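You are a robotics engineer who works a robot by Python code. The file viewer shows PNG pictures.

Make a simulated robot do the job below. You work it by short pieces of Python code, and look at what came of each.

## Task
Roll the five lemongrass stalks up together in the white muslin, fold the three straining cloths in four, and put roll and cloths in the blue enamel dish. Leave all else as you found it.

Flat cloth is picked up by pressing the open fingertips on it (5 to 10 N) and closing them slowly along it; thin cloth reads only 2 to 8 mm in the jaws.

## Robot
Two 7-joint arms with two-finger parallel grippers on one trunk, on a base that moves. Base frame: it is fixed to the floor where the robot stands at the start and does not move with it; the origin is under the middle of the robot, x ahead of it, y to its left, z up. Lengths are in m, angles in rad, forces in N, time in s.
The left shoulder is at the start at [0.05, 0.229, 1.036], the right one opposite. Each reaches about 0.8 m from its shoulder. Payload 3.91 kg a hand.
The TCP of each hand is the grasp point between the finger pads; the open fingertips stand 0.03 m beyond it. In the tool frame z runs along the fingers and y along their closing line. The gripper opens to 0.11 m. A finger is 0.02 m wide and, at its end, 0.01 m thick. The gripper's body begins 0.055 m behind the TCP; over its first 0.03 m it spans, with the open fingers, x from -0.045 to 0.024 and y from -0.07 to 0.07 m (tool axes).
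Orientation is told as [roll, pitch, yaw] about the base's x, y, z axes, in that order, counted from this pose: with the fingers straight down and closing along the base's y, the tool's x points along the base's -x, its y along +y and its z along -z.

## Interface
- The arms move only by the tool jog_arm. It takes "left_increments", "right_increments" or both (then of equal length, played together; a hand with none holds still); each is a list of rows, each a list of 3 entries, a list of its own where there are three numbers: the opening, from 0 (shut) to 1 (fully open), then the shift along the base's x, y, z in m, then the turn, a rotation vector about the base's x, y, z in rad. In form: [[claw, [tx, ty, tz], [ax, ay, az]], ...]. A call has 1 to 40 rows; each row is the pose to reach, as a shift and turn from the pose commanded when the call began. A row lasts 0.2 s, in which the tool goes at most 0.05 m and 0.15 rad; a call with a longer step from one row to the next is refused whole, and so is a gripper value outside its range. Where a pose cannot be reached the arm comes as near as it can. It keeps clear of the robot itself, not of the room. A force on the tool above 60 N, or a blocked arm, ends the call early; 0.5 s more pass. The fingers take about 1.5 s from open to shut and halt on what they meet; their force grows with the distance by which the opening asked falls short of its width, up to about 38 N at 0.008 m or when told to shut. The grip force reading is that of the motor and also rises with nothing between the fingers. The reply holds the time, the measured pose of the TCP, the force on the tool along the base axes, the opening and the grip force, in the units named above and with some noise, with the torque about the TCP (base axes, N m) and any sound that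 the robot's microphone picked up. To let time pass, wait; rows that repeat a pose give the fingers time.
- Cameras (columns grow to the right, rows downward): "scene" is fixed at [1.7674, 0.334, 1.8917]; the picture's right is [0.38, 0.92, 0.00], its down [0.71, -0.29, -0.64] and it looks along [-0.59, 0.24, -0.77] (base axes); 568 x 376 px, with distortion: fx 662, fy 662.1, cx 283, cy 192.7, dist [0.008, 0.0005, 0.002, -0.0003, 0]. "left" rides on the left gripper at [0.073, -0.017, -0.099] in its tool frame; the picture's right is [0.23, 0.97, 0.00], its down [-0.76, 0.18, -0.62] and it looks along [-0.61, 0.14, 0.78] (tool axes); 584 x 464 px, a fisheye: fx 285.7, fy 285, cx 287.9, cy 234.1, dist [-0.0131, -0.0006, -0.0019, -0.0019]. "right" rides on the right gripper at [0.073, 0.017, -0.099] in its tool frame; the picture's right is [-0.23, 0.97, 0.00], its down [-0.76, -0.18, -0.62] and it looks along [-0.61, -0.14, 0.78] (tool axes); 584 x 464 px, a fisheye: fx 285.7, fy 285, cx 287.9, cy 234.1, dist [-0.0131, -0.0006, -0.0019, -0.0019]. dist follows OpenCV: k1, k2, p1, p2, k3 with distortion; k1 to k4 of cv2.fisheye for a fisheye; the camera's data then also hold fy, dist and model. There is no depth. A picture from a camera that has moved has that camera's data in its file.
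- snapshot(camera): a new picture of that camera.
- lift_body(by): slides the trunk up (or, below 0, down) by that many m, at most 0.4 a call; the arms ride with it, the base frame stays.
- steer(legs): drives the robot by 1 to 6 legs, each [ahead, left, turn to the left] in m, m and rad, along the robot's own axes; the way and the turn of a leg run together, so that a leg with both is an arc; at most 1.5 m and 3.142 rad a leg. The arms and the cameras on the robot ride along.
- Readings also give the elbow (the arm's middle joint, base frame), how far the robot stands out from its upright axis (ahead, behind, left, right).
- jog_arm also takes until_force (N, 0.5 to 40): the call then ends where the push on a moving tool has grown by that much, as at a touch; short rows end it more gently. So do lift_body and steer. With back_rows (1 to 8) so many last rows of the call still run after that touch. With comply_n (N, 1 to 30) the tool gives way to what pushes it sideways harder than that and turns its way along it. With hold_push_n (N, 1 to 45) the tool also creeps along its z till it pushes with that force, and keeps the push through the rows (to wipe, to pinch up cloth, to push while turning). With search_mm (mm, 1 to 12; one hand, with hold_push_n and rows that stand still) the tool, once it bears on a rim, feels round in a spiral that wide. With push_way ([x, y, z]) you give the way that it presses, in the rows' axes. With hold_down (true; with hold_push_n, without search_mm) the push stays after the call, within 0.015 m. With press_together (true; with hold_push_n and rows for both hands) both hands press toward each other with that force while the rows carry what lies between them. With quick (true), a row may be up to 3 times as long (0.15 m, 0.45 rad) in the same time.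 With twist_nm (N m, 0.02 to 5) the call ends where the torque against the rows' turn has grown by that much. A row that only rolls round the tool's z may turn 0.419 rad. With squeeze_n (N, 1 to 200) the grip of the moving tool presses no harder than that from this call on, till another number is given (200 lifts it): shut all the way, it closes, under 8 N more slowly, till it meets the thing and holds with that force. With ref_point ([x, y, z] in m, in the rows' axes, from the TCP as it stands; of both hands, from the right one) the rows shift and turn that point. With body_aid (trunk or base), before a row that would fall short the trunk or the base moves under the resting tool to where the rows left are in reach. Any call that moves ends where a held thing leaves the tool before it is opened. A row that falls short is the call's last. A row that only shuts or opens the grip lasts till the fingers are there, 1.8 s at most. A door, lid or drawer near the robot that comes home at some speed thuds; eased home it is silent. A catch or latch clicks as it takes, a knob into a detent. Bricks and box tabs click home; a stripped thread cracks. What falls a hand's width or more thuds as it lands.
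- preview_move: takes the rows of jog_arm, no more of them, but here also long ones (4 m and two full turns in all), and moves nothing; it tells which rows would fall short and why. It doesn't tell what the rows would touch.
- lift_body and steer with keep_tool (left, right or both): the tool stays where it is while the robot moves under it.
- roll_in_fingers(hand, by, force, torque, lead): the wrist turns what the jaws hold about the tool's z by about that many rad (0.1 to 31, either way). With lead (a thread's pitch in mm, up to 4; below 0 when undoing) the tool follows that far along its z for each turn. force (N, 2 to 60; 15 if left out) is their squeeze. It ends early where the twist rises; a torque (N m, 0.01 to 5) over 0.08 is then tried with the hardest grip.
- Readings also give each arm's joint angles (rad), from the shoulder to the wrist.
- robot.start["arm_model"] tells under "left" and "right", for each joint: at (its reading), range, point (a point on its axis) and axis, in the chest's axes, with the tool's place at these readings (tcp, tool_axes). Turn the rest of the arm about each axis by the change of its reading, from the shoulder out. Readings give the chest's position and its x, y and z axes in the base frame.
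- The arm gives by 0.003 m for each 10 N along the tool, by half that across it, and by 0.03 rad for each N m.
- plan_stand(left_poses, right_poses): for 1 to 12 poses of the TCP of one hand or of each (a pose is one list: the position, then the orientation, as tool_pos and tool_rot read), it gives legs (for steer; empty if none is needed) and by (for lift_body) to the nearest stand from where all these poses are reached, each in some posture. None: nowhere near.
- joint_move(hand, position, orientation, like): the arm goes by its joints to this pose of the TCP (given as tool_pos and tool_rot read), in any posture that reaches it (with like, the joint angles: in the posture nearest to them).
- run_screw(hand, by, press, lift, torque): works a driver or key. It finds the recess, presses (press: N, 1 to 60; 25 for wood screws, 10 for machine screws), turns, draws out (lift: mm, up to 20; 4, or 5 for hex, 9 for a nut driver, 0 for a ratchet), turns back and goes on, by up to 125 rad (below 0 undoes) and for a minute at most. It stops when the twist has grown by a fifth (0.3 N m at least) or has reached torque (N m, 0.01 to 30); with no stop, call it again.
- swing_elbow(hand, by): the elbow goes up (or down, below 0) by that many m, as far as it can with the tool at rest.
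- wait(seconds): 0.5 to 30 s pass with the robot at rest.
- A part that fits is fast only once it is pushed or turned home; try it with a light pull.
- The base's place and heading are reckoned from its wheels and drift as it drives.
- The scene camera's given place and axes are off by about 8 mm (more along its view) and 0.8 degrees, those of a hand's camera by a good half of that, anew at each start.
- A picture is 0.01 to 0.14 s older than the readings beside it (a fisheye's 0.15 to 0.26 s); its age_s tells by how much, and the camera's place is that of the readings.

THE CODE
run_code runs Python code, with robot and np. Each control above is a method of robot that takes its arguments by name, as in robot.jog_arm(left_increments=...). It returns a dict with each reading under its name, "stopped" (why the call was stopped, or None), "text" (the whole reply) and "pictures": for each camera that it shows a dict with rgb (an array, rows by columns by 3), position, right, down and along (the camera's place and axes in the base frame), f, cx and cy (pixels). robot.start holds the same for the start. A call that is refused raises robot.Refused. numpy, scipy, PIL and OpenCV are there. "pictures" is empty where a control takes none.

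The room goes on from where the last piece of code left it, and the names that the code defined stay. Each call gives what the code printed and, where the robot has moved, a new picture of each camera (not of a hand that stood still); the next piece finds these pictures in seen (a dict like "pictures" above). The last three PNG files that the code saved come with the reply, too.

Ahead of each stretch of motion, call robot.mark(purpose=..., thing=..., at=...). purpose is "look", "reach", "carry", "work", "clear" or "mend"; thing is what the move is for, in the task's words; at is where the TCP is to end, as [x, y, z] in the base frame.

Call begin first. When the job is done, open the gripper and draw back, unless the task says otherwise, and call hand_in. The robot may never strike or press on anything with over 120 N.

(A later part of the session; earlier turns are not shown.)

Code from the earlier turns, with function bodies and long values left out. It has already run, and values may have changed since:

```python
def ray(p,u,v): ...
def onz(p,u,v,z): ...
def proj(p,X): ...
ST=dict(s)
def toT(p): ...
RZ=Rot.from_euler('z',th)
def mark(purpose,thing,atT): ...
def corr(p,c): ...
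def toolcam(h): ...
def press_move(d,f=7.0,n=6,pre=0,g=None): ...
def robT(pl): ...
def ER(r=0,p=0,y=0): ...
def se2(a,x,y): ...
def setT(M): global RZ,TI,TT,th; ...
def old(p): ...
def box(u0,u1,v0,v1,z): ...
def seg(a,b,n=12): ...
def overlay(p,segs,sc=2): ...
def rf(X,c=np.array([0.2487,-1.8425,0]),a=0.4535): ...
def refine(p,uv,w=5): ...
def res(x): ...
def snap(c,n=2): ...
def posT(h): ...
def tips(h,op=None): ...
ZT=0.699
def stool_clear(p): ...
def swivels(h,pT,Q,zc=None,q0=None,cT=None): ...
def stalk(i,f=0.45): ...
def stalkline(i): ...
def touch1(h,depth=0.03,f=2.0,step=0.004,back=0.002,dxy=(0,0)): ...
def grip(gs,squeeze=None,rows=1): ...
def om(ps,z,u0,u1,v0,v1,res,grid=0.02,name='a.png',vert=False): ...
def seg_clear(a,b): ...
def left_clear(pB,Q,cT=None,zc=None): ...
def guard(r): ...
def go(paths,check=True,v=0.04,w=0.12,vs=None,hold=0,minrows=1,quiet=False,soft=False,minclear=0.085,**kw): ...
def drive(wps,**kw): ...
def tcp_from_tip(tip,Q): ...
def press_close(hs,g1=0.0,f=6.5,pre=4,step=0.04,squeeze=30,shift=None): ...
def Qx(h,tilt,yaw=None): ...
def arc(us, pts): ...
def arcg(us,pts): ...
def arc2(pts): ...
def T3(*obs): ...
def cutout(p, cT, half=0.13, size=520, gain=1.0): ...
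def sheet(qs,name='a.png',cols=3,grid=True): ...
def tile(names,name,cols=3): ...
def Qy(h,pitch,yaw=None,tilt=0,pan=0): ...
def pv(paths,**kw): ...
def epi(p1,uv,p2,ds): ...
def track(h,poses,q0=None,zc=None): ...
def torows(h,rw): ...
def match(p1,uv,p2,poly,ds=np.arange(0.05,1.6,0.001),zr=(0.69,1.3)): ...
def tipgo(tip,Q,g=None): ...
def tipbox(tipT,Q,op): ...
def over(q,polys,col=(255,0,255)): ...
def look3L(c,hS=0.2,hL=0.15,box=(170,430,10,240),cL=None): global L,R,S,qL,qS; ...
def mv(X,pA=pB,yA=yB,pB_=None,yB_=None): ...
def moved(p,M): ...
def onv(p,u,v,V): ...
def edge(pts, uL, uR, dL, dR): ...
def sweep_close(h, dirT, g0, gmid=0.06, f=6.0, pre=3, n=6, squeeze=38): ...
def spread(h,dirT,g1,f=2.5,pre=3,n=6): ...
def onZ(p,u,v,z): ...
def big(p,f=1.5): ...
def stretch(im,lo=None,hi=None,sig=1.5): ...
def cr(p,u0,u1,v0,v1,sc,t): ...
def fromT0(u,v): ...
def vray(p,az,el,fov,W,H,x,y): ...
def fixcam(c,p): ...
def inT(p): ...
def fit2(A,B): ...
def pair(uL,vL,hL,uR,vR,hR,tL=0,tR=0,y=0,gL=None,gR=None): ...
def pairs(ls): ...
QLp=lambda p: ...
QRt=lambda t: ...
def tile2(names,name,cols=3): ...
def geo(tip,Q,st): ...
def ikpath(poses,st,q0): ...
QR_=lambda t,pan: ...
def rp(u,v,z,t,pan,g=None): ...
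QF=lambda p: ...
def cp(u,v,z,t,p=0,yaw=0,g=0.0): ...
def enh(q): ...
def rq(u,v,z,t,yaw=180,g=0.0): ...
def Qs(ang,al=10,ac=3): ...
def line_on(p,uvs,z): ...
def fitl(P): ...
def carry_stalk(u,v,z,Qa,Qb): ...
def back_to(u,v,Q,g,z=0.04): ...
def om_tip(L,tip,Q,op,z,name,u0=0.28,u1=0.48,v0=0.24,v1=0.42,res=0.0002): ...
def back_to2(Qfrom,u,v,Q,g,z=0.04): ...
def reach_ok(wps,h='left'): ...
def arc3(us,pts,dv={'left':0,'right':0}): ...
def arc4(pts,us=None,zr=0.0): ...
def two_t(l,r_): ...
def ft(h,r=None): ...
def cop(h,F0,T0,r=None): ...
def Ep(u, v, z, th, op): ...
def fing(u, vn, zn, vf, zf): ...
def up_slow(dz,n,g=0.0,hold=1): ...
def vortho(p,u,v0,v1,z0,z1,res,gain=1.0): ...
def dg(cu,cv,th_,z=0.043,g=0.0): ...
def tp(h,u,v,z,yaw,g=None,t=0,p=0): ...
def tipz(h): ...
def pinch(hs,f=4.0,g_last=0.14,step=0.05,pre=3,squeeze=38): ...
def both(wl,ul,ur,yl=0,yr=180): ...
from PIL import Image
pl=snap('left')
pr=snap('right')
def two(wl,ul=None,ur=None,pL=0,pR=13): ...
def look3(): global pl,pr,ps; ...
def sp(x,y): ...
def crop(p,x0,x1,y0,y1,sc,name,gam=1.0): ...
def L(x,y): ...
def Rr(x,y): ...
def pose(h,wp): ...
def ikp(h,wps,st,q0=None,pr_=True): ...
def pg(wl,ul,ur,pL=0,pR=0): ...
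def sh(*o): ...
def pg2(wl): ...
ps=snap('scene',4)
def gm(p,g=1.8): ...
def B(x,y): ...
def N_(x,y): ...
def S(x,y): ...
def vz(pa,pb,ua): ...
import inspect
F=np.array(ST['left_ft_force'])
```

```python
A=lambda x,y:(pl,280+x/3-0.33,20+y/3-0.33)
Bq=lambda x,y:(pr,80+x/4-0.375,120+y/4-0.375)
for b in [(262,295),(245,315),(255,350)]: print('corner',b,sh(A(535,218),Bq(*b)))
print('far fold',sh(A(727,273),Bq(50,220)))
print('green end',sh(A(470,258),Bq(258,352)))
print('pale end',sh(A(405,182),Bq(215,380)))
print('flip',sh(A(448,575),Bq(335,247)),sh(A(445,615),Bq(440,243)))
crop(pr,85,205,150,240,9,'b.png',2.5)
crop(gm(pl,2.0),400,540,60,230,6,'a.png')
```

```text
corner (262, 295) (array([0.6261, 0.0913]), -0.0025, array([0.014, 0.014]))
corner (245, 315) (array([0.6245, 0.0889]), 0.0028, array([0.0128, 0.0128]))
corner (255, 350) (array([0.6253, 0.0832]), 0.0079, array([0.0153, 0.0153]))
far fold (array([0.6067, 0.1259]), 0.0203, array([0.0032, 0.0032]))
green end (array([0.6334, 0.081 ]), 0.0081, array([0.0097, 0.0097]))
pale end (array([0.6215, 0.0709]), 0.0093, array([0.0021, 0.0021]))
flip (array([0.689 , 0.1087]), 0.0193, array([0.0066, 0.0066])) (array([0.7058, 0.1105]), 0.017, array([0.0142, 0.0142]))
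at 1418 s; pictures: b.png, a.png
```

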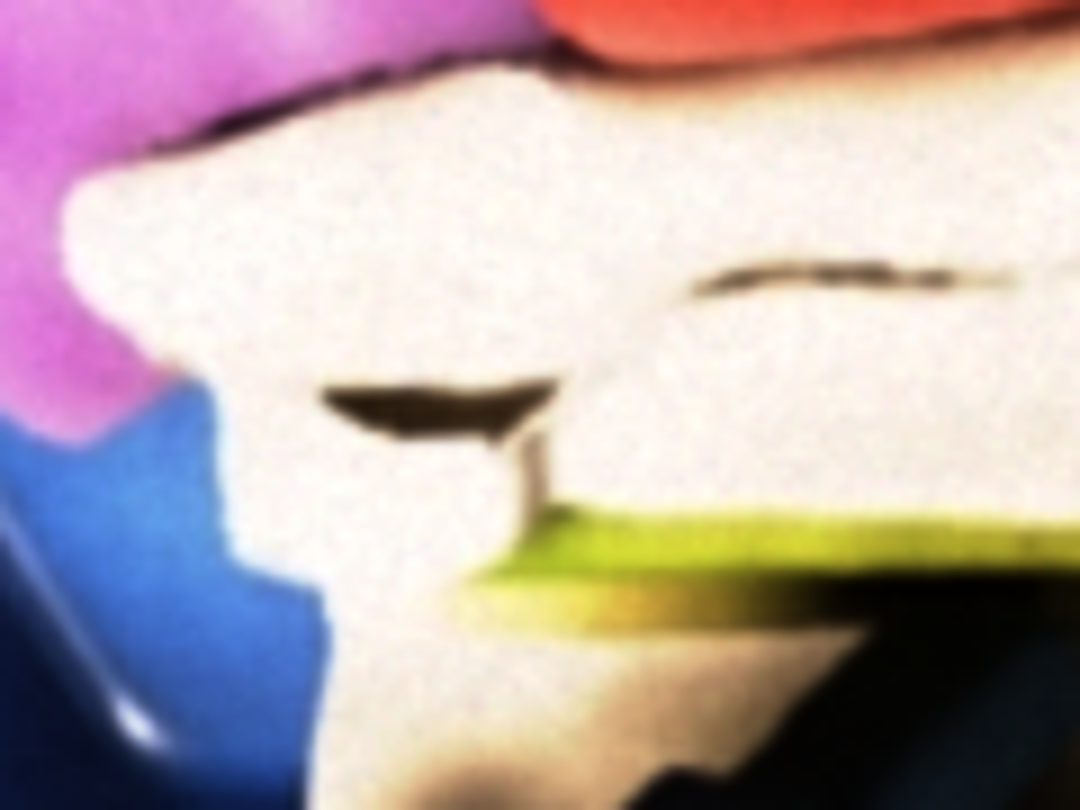

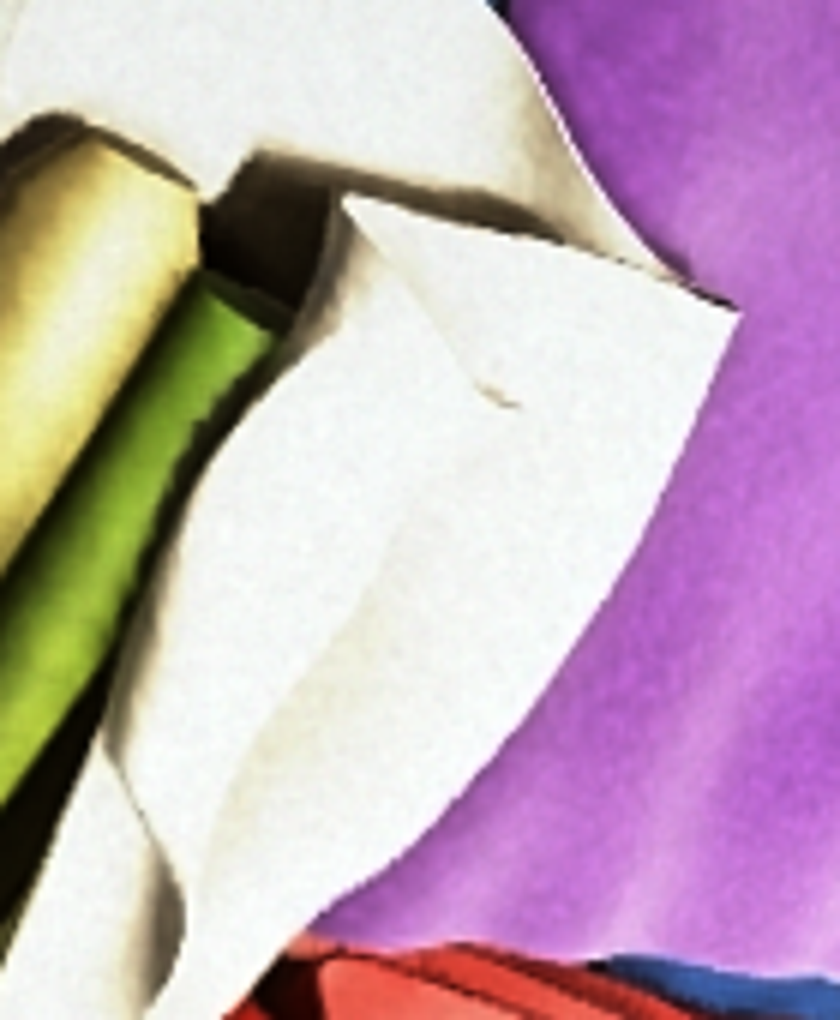

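```python
mark('reach','white muslin',[0.607,0.10,ZT+0.085])
P={'left':[tp('left',0.703,0.027,0.03,0,0.55,0,-12),tp('left',0.70,0.027,0.075,0,0.55,0,-12),tp('left',0.65,0.06,0.085,-30,0.45,0,-12),tp('left',0.617,0.10,0.058,-90,0.3,0,-15)]}
pv(P)
r=go(P,v=0.025)
look3()
```

```text
16 rows; clear 0.15082378313565664 | every row is in reach
t=1422.2 stopped=None
  left [0.6093 0.1    0.7857] [ 14.8  -0.1 -90.2] F [-0.1, -0.4, -0.6] open 0.0336 gf 0.1
  # stops so far: 2
  elbows [ 0.3468 -0.1011  1.032 ] [ 1.0927 -0.0591  1.0372]
at 1422 s; pictures: scene, left, m1.png, m2.png, m3.png
```

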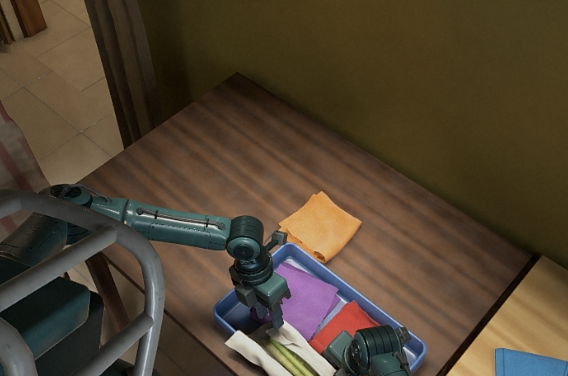

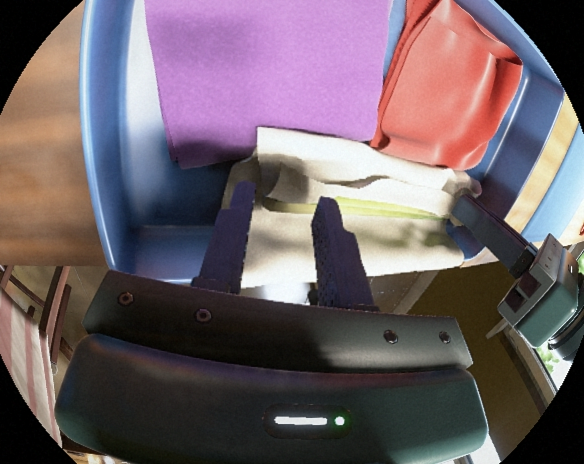

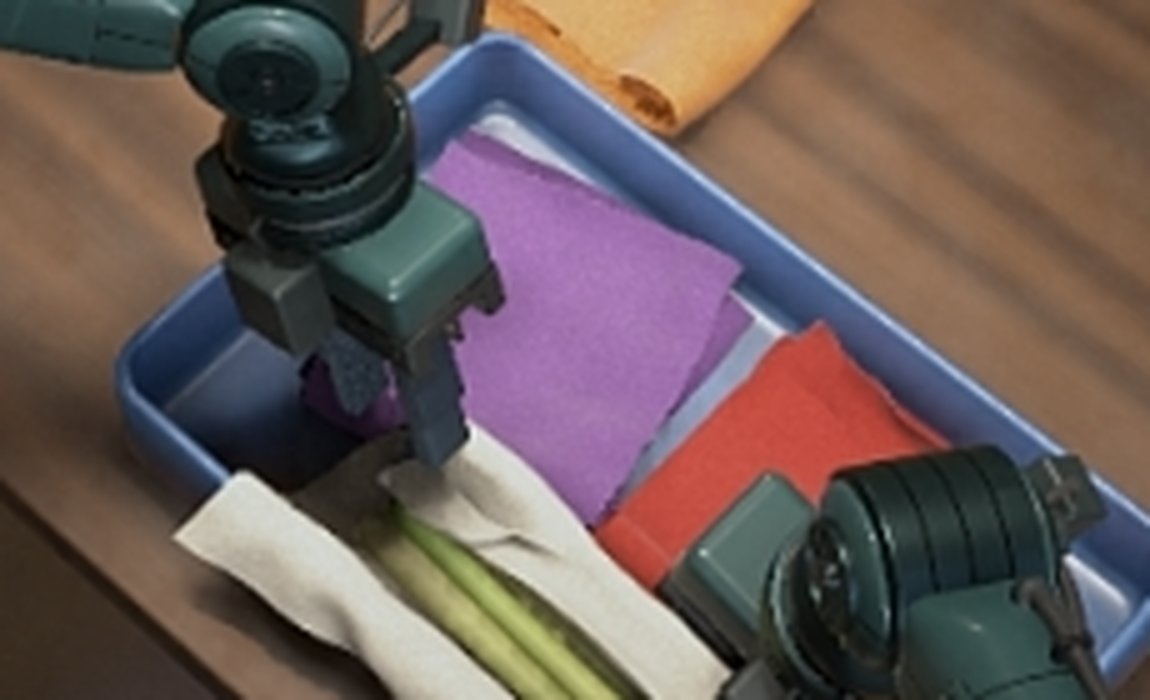

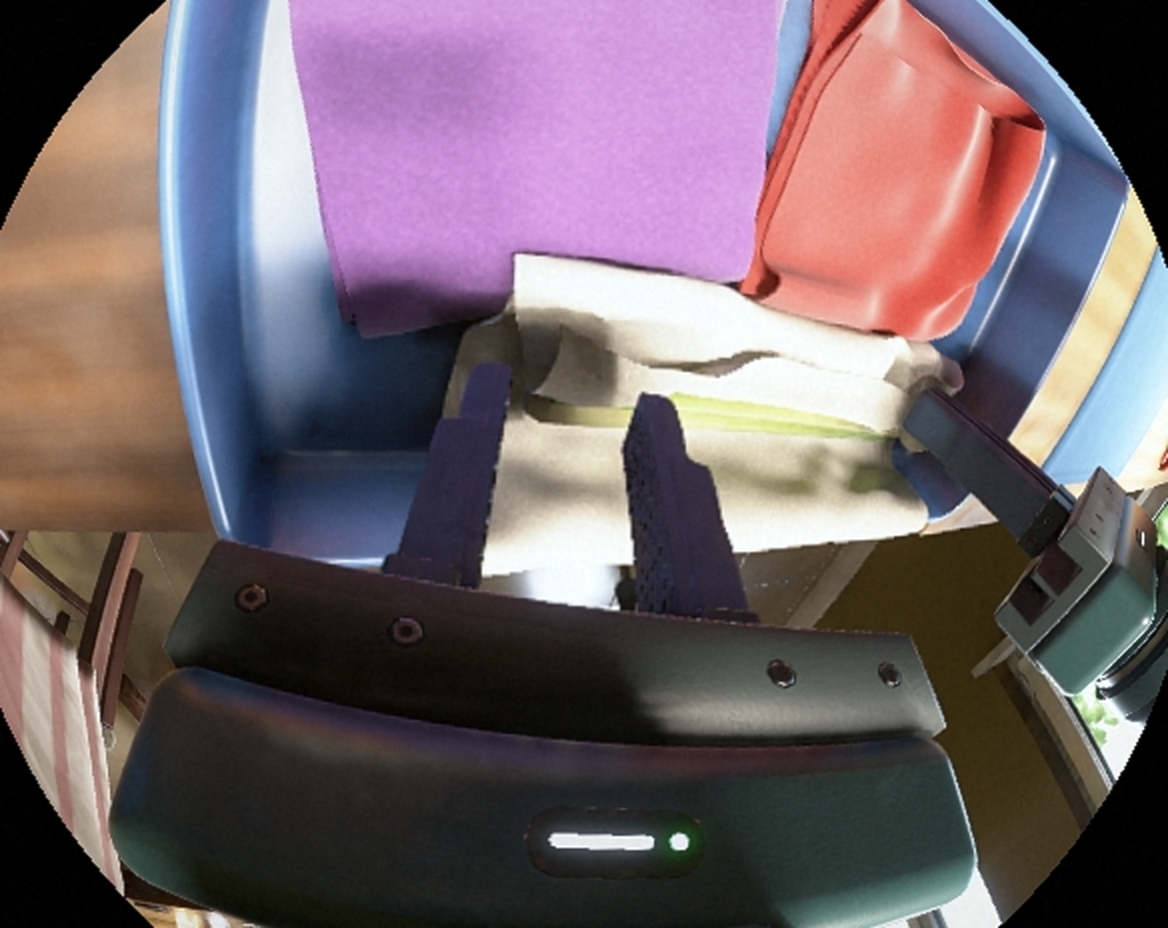

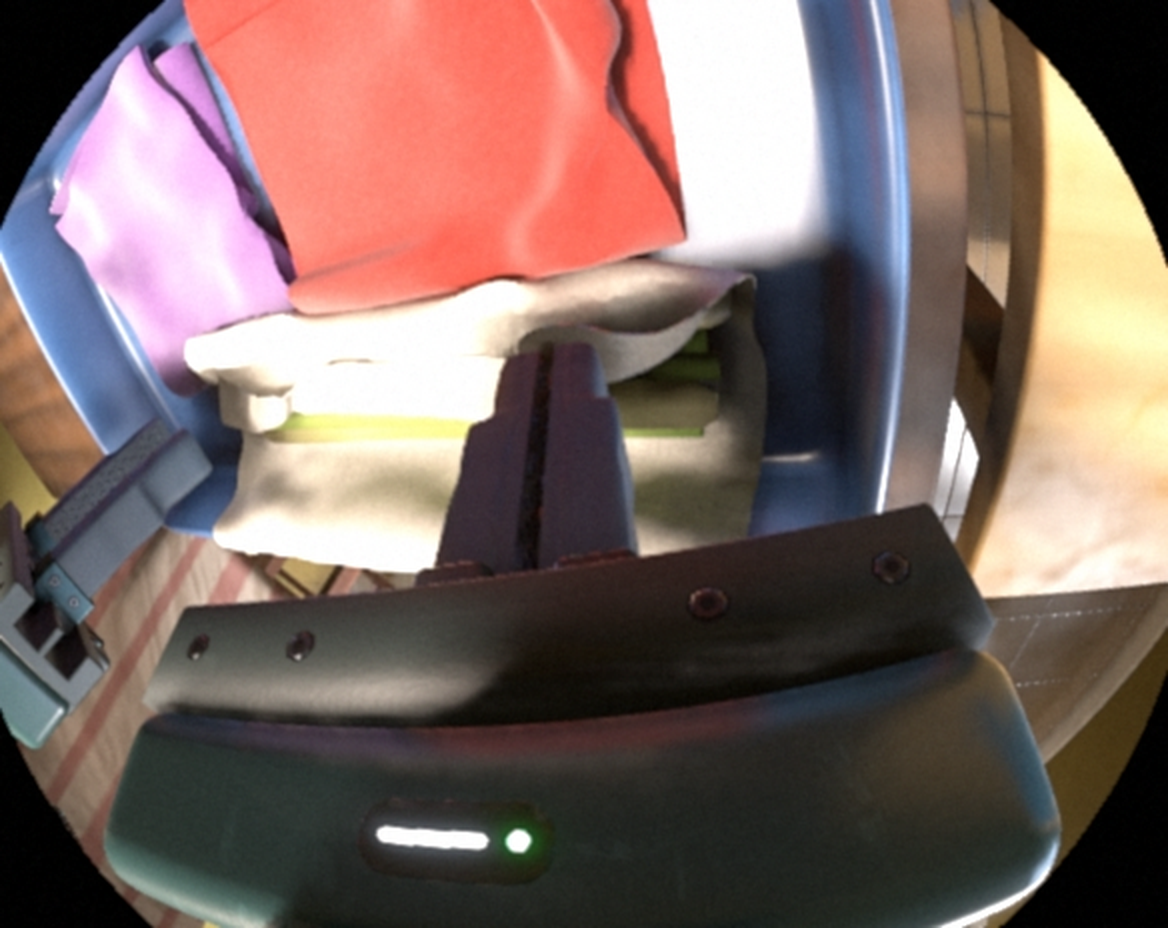

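```python
pl0=pl
crop(gm(pl,1.3),215,495,110,250,4,'a.png')
crop(gm(pl,1.0),225,345,120,220,9,'b.png')
om([pl,ps],ZT+0.022,0.57,0.87,0.0,0.15,0.0003,0.02,'c.png',True)
```

```text
at 1422 s; pictures: a.png, b.png, c.png
```

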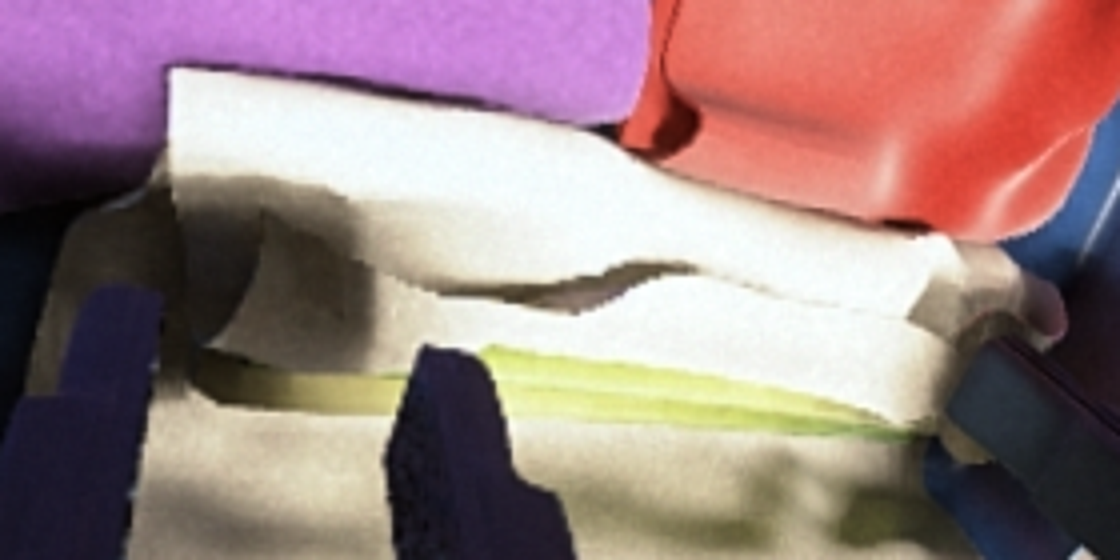

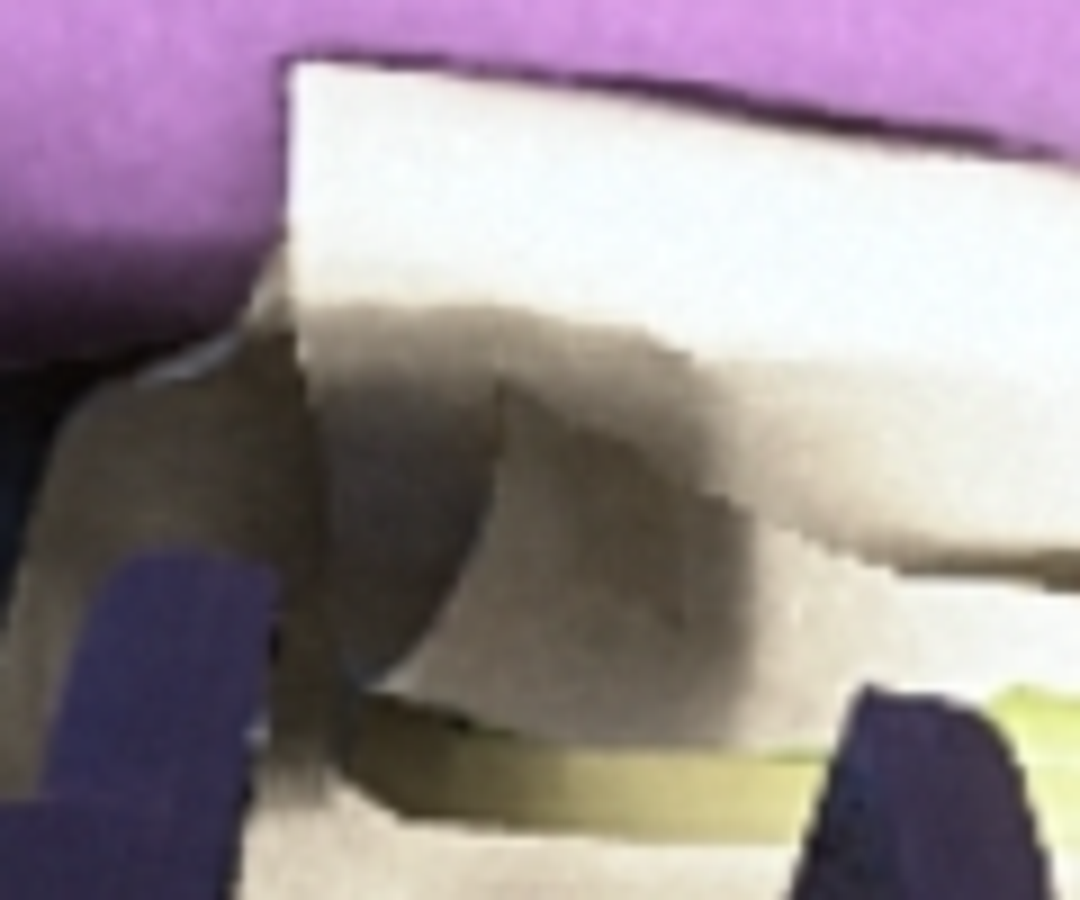

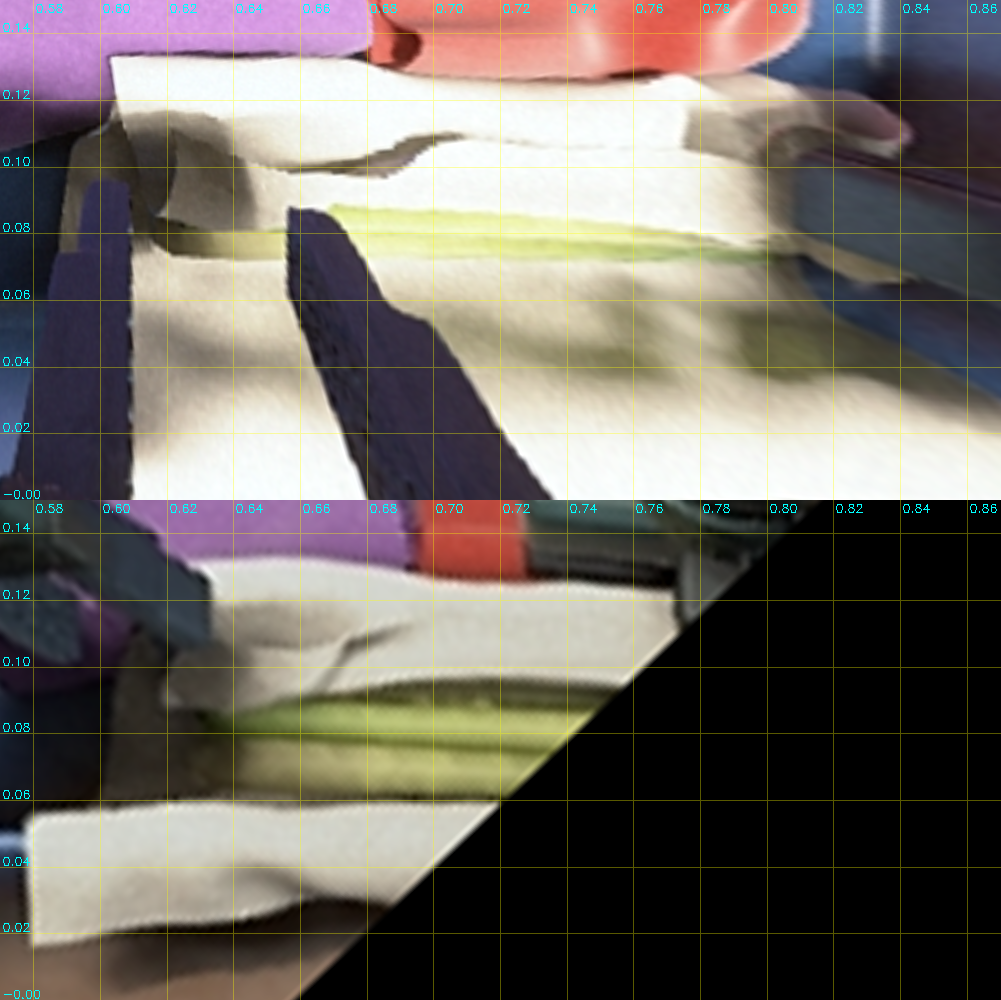

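```python
from PIL import ImageDraw
def epi2(p,px,q,box,sc,zs,name,gam=1.0):
    x0,x1,y0,y1=box
    a=(q['rgb'][y0:y1,x0:x1].astype(float)/255)**gam
    im=Image.fromarray((a*255).astype(np.uint8)).resize(((x1-x0)*sc,(y1-y0)*sc),Image.BICUBIC); d=ImageDraw.Draw(im)
    for k,pp in enumerate(px):
        for z in zs:
            X=onz(p,pp[0],pp[1],ZT+z); uv=np.ravel(proj(q,X))
            x=(uv[0]-x0+0.5)*sc;y=(uv[1]-y0+0.5)*sc
            d.ellipse([x-2,y-2,x+2,y+2],fill=['red','blue','green','magenta'][k%4]); d.text((x+3,y+2),'%d'%(z*1000),fill=['red','blue','green','magenta'][k%4])
            if z==zs[len(zs)//2]: print(k,z,toT(X))
    im.save(name)
c=(225+505/9-0.5,120+380/9-0.5); f_=(225+370/9-0.5,120+688/9-0.5); ff=(225+292/9-0.5,120+65/9-0.5)
epi2(pl,[c,f_,ff],pr,(85,205,150,240),9,[0.01,0.015,0.02,0.025,0.03,0.035],'a.png',1.6)
epi2(pl,[c,f_,ff],ps,(250,320,310,365),16,[0.01,0.015,0.02,0.025,0.03,0.035],'b.png',1.0)
```

```text
0 0.025 [0.6208 0.1128 0.724 ]
1 0.025 [0.6159 0.0873 0.724 ]
2 0.025 [0.6022 0.1338 0.724 ]
0 0.025 [0.6208 0.1128 0.724 ]
1 0.025 [0.6159 0.0873 0.724 ]
2 0.025 [0.6022 0.1338 0.724 ]
at 1422 s; pictures: a.png, b.png
```

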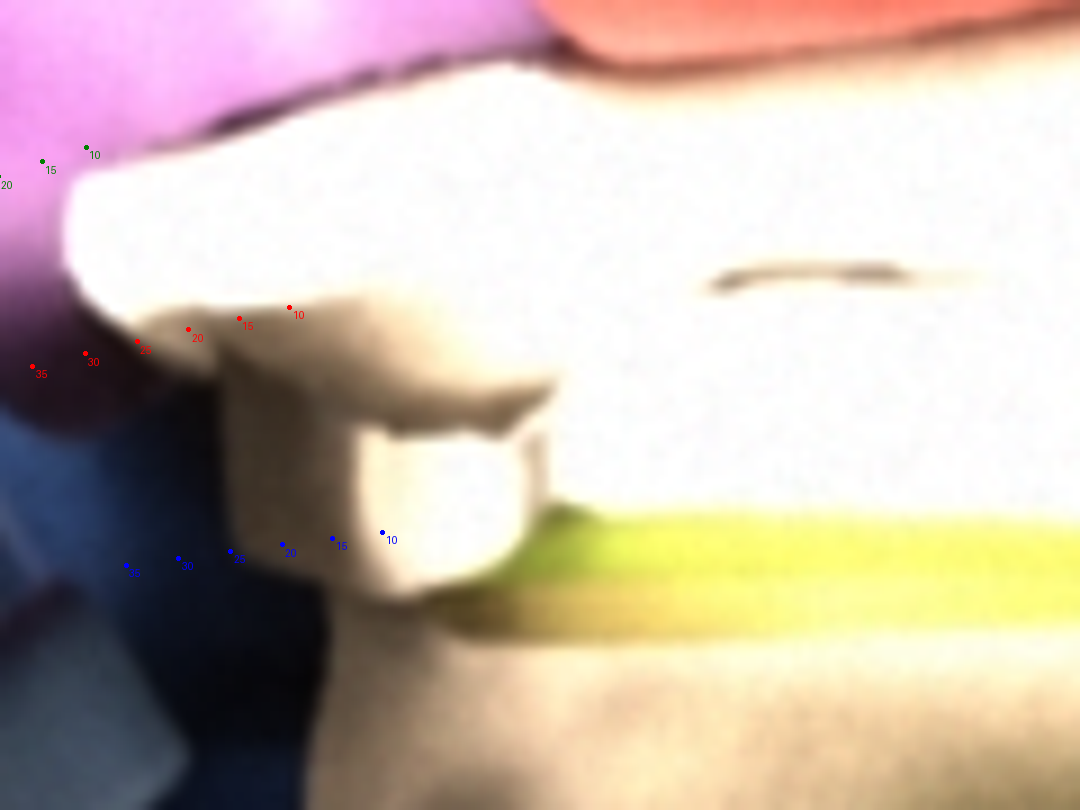

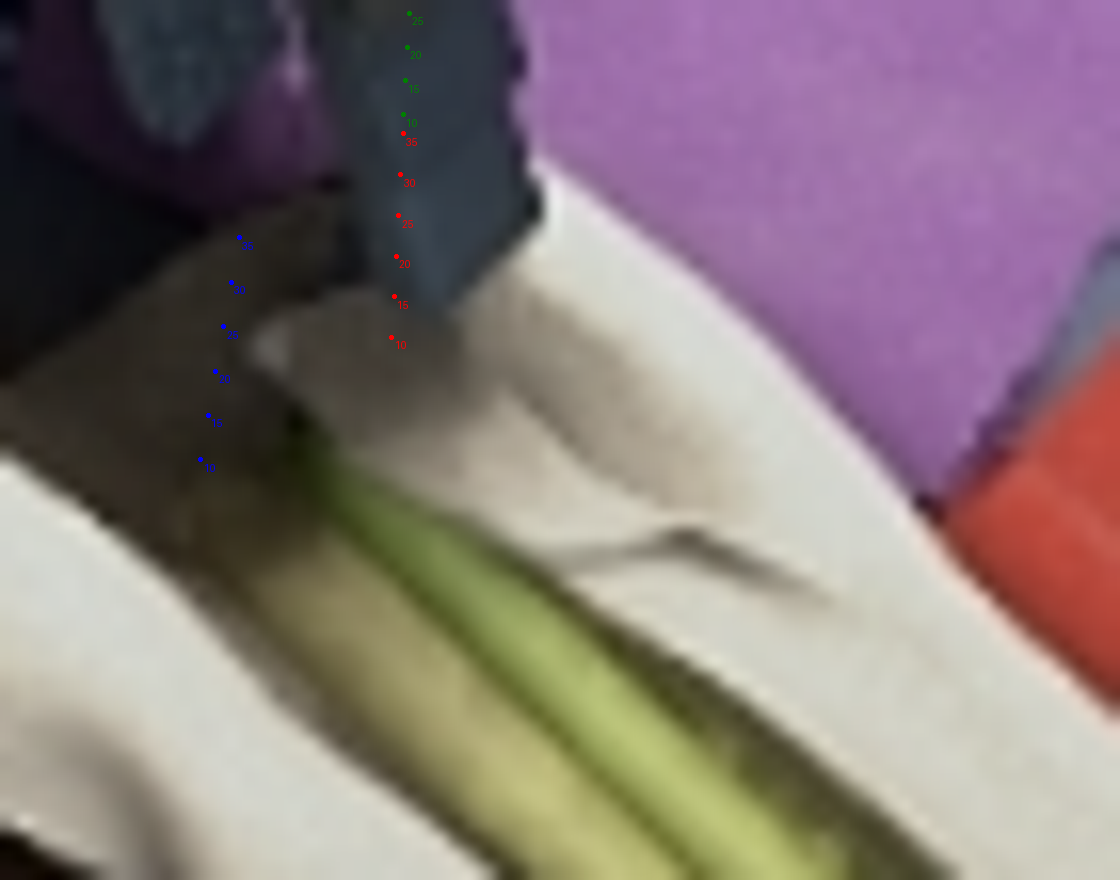

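```python
mark('work','white muslin',[0.795,0.06,ZT+0.064])
P={'right':[tp('right',0.791,0.085,0.047,270,0,0,13),tp('right',0.792,0.066,0.043,270,0,0,10),tp('right',0.792,0.060,0.034,270,0,0,8)]}
r=go(P,v=0.008)
look3()
crop(gm(pl,1.3),215,495,110,270,4,'m2.png')
```

```text
t=1423.9 stopped=None
  right [0.7961 0.0608 0.7631] [ -8.3   0.2 -90.3] F [0.2, 1.2, 2.3] open 0.0025 gf 37.6
  # stops so far: 2
  elbows [ 0.3468 -0.1011  1.032 ] [ 1.0913 -0.0592  1.036 ]
at 1424 s; pictures: scene, right, m1.png, m3.png, m2.png
```

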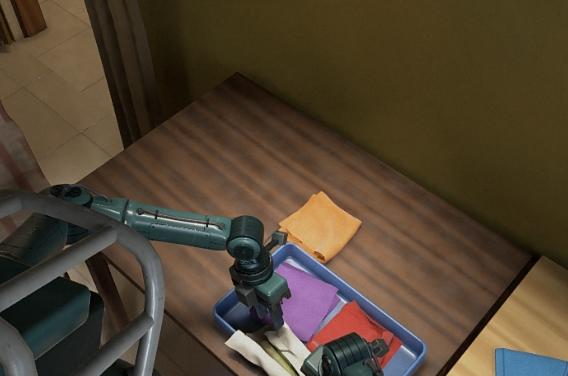

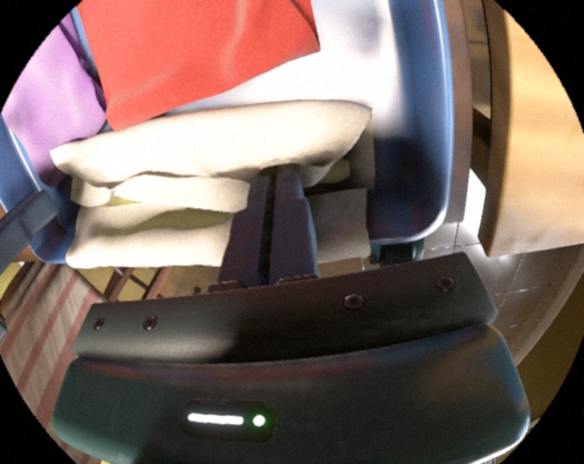

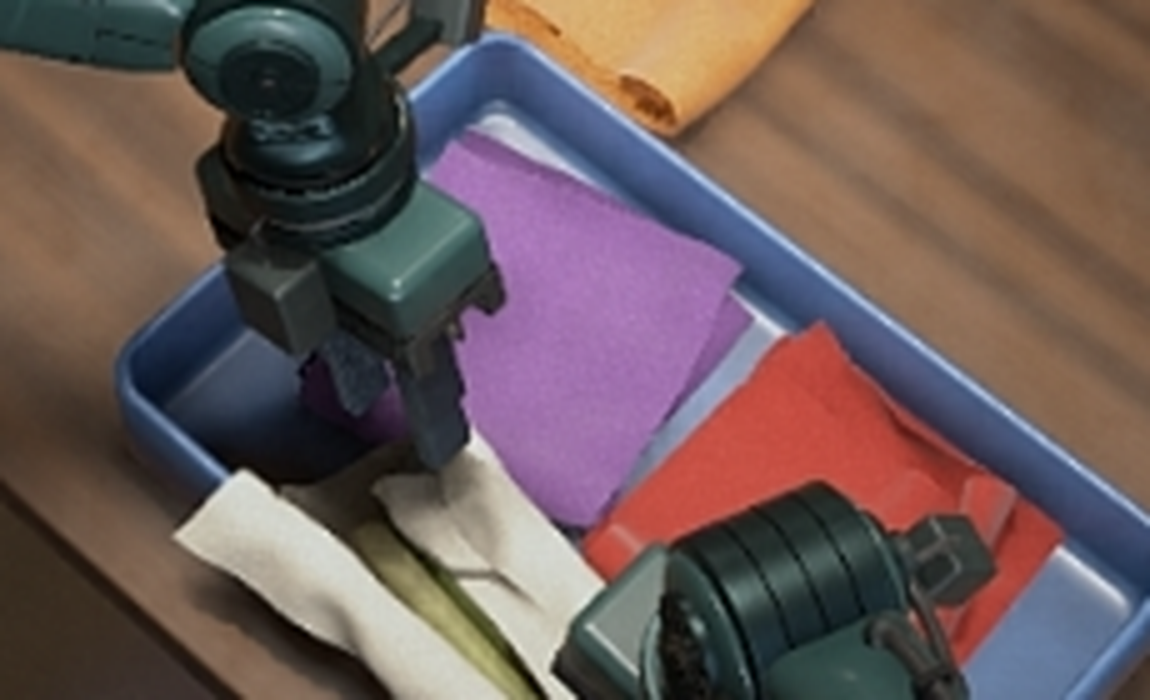

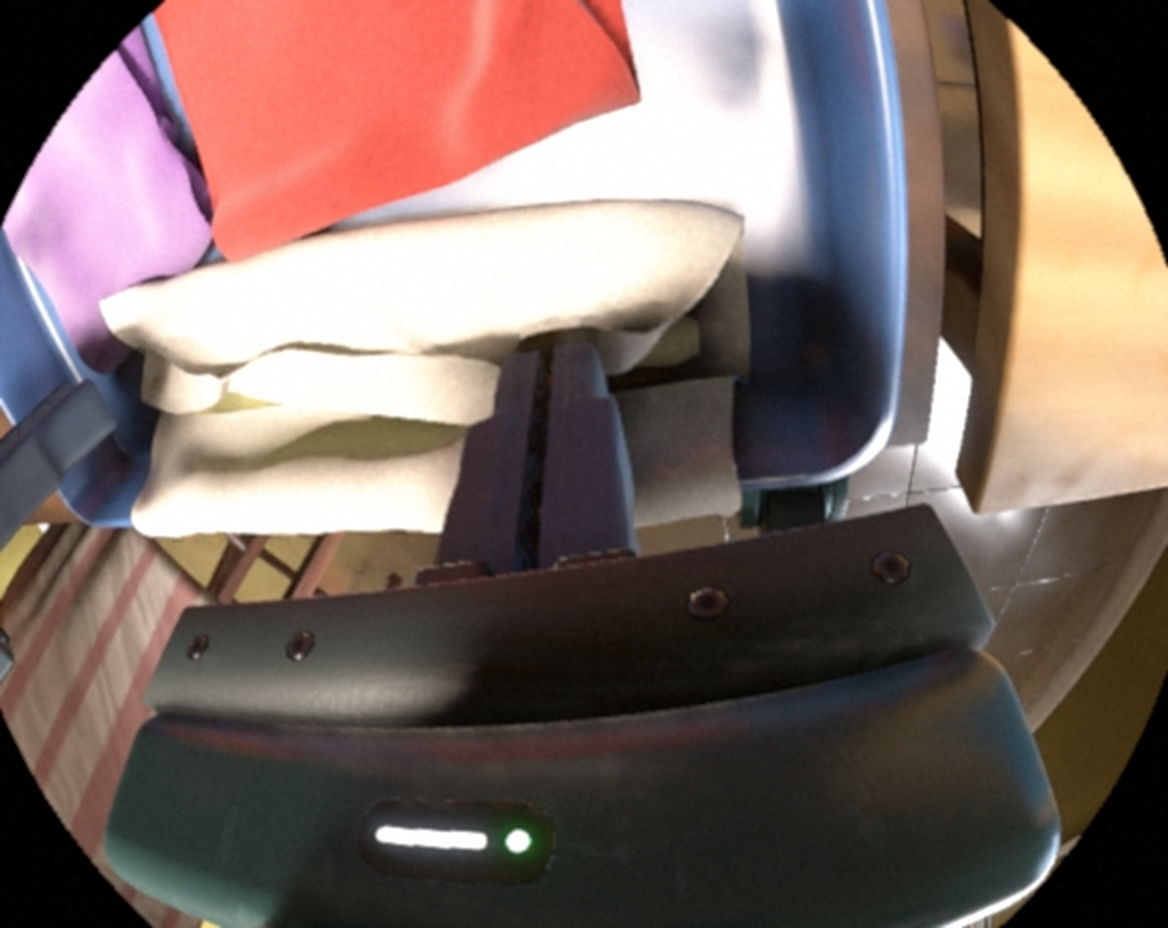

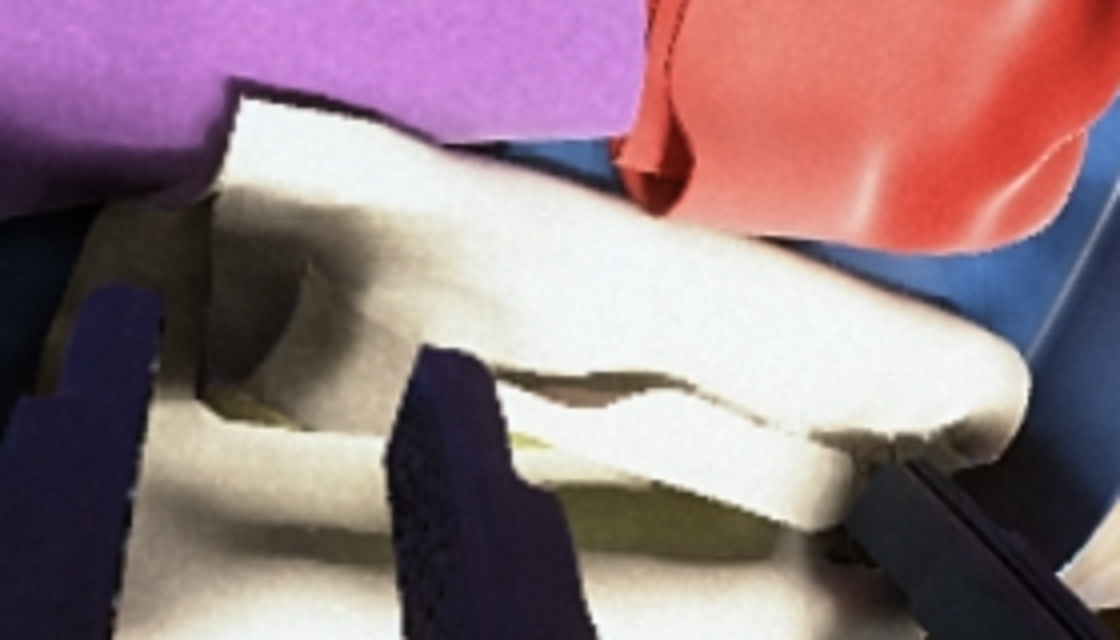

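```python
om([gm(pl,1.3),gm(pr,1.0),ps],ZT+0.018,0.57,0.87,0.02,0.15,0.0003,0.02,'c.png',True)
crop(pr,230,400,85,280,6,'b.png',0.55)
crop(gm(pl,1.0),380,520,150,280,8,'a.png',0.7)
```

```text
at 1424 s; pictures: c.png, b.png, a.png
```

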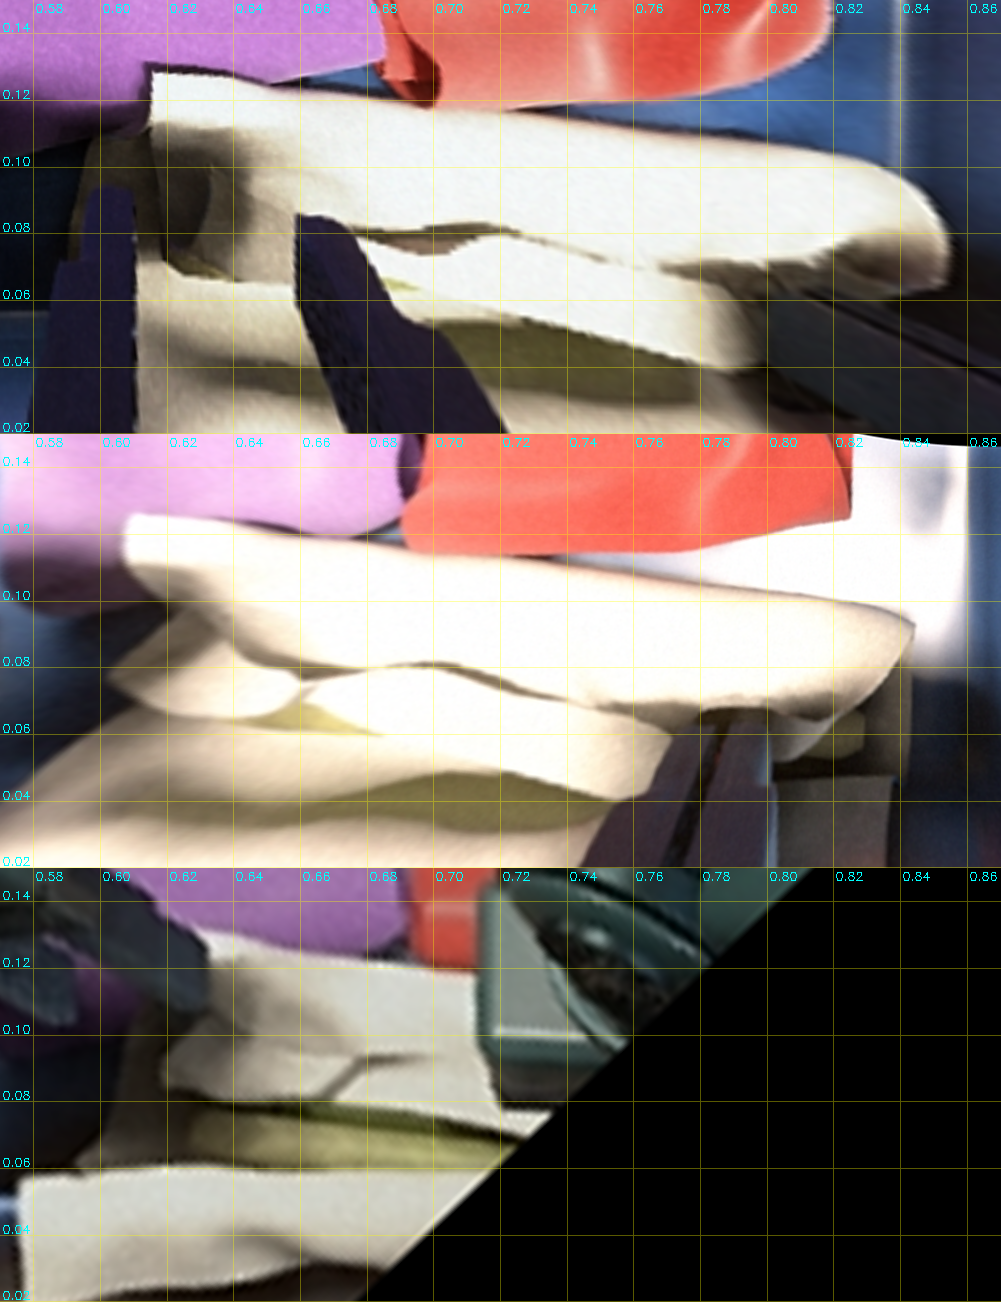

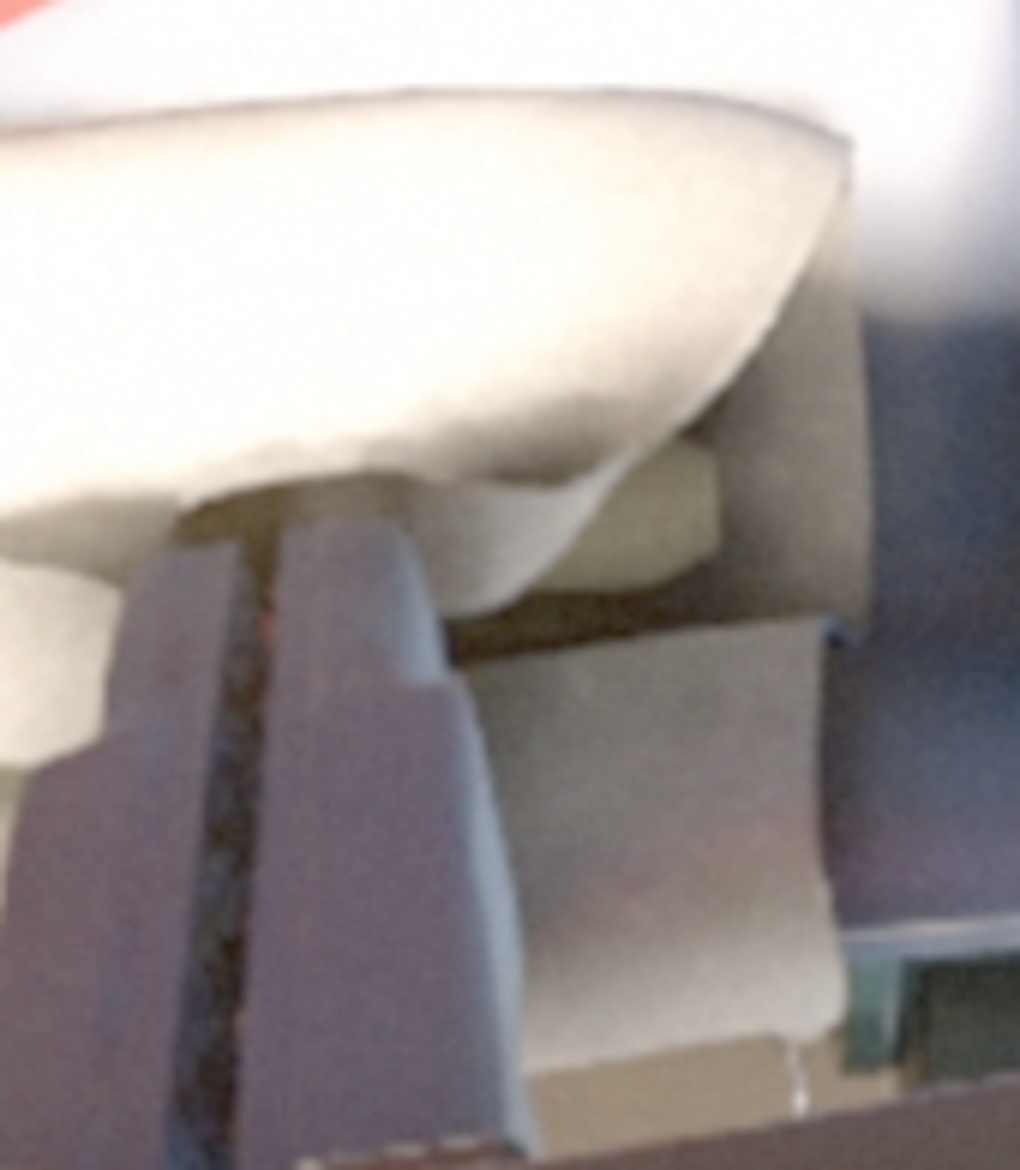

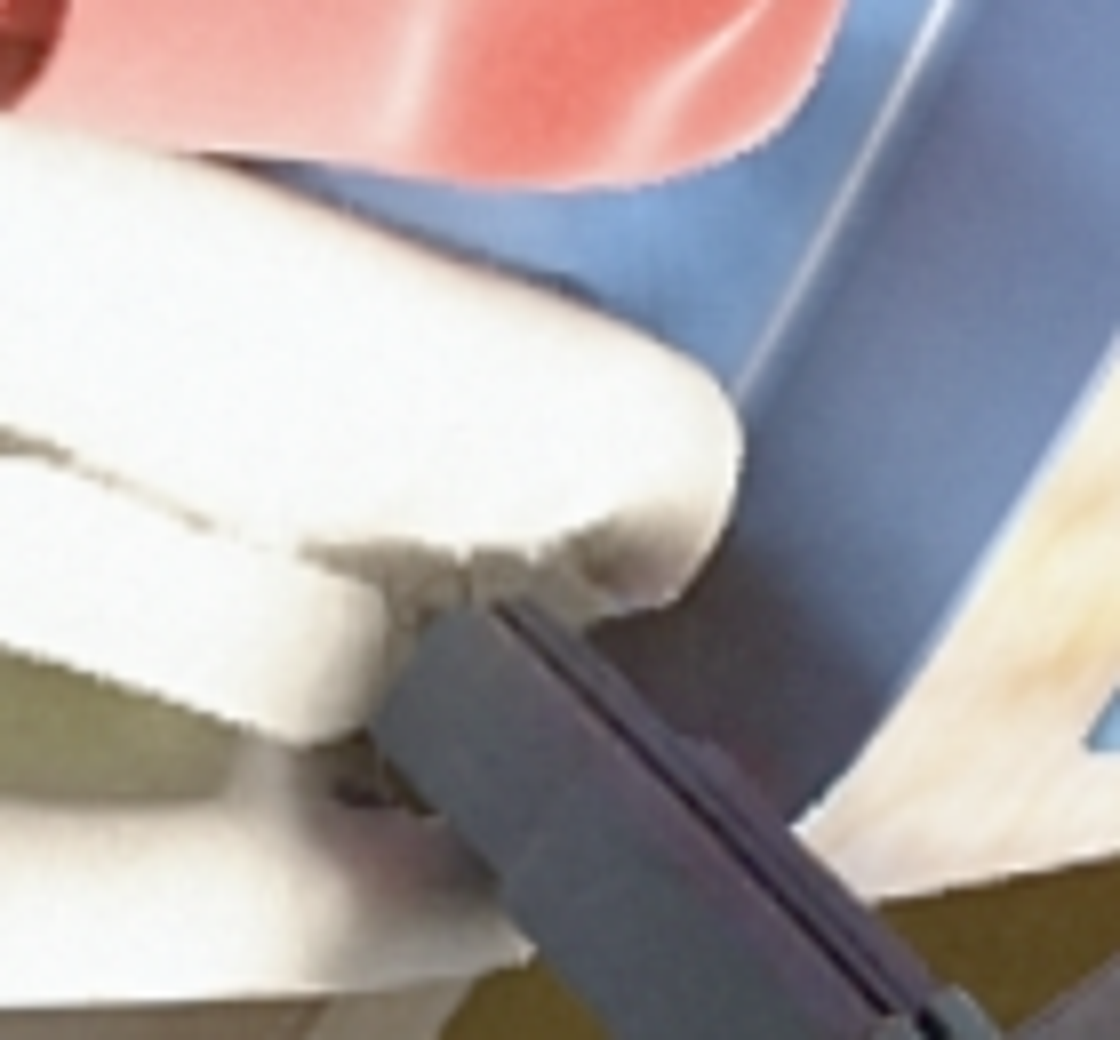

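```python
crop(gm(pl,0.7),235,355,125,235,9,'c.png')
cn=(215+308/4-0.5,110+262/4-0.5); fo=(215+240/4-0.5,110+385/4-0.5); lo=(215+207/4-0.5,110+350/4-0.5)
epi2(pl,[cn,fo,lo],pr,(40,160,135,225),9,[0.01,0.015,0.02,0.025,0.03,0.035],'a.png',1.3)
epi2(pl,[cn,fo,lo],ps,(250,320,310,365),16,[0.01,0.015,0.02,0.025,0.03,0.035],'b.png',0.8)
```

```text
0 0.025 [0.6302 0.1043 0.724 ]
1 0.025 [0.6237 0.08   0.724 ]
2 0.025 [0.6167 0.0867 0.724 ]
0 0.025 [0.6302 0.1043 0.724 ]
1 0.025 [0.6237 0.08   0.724 ]
2 0.025 [0.6167 0.0867 0.724 ]
at 1424 s; pictures: c.png, a.png, b.png
```

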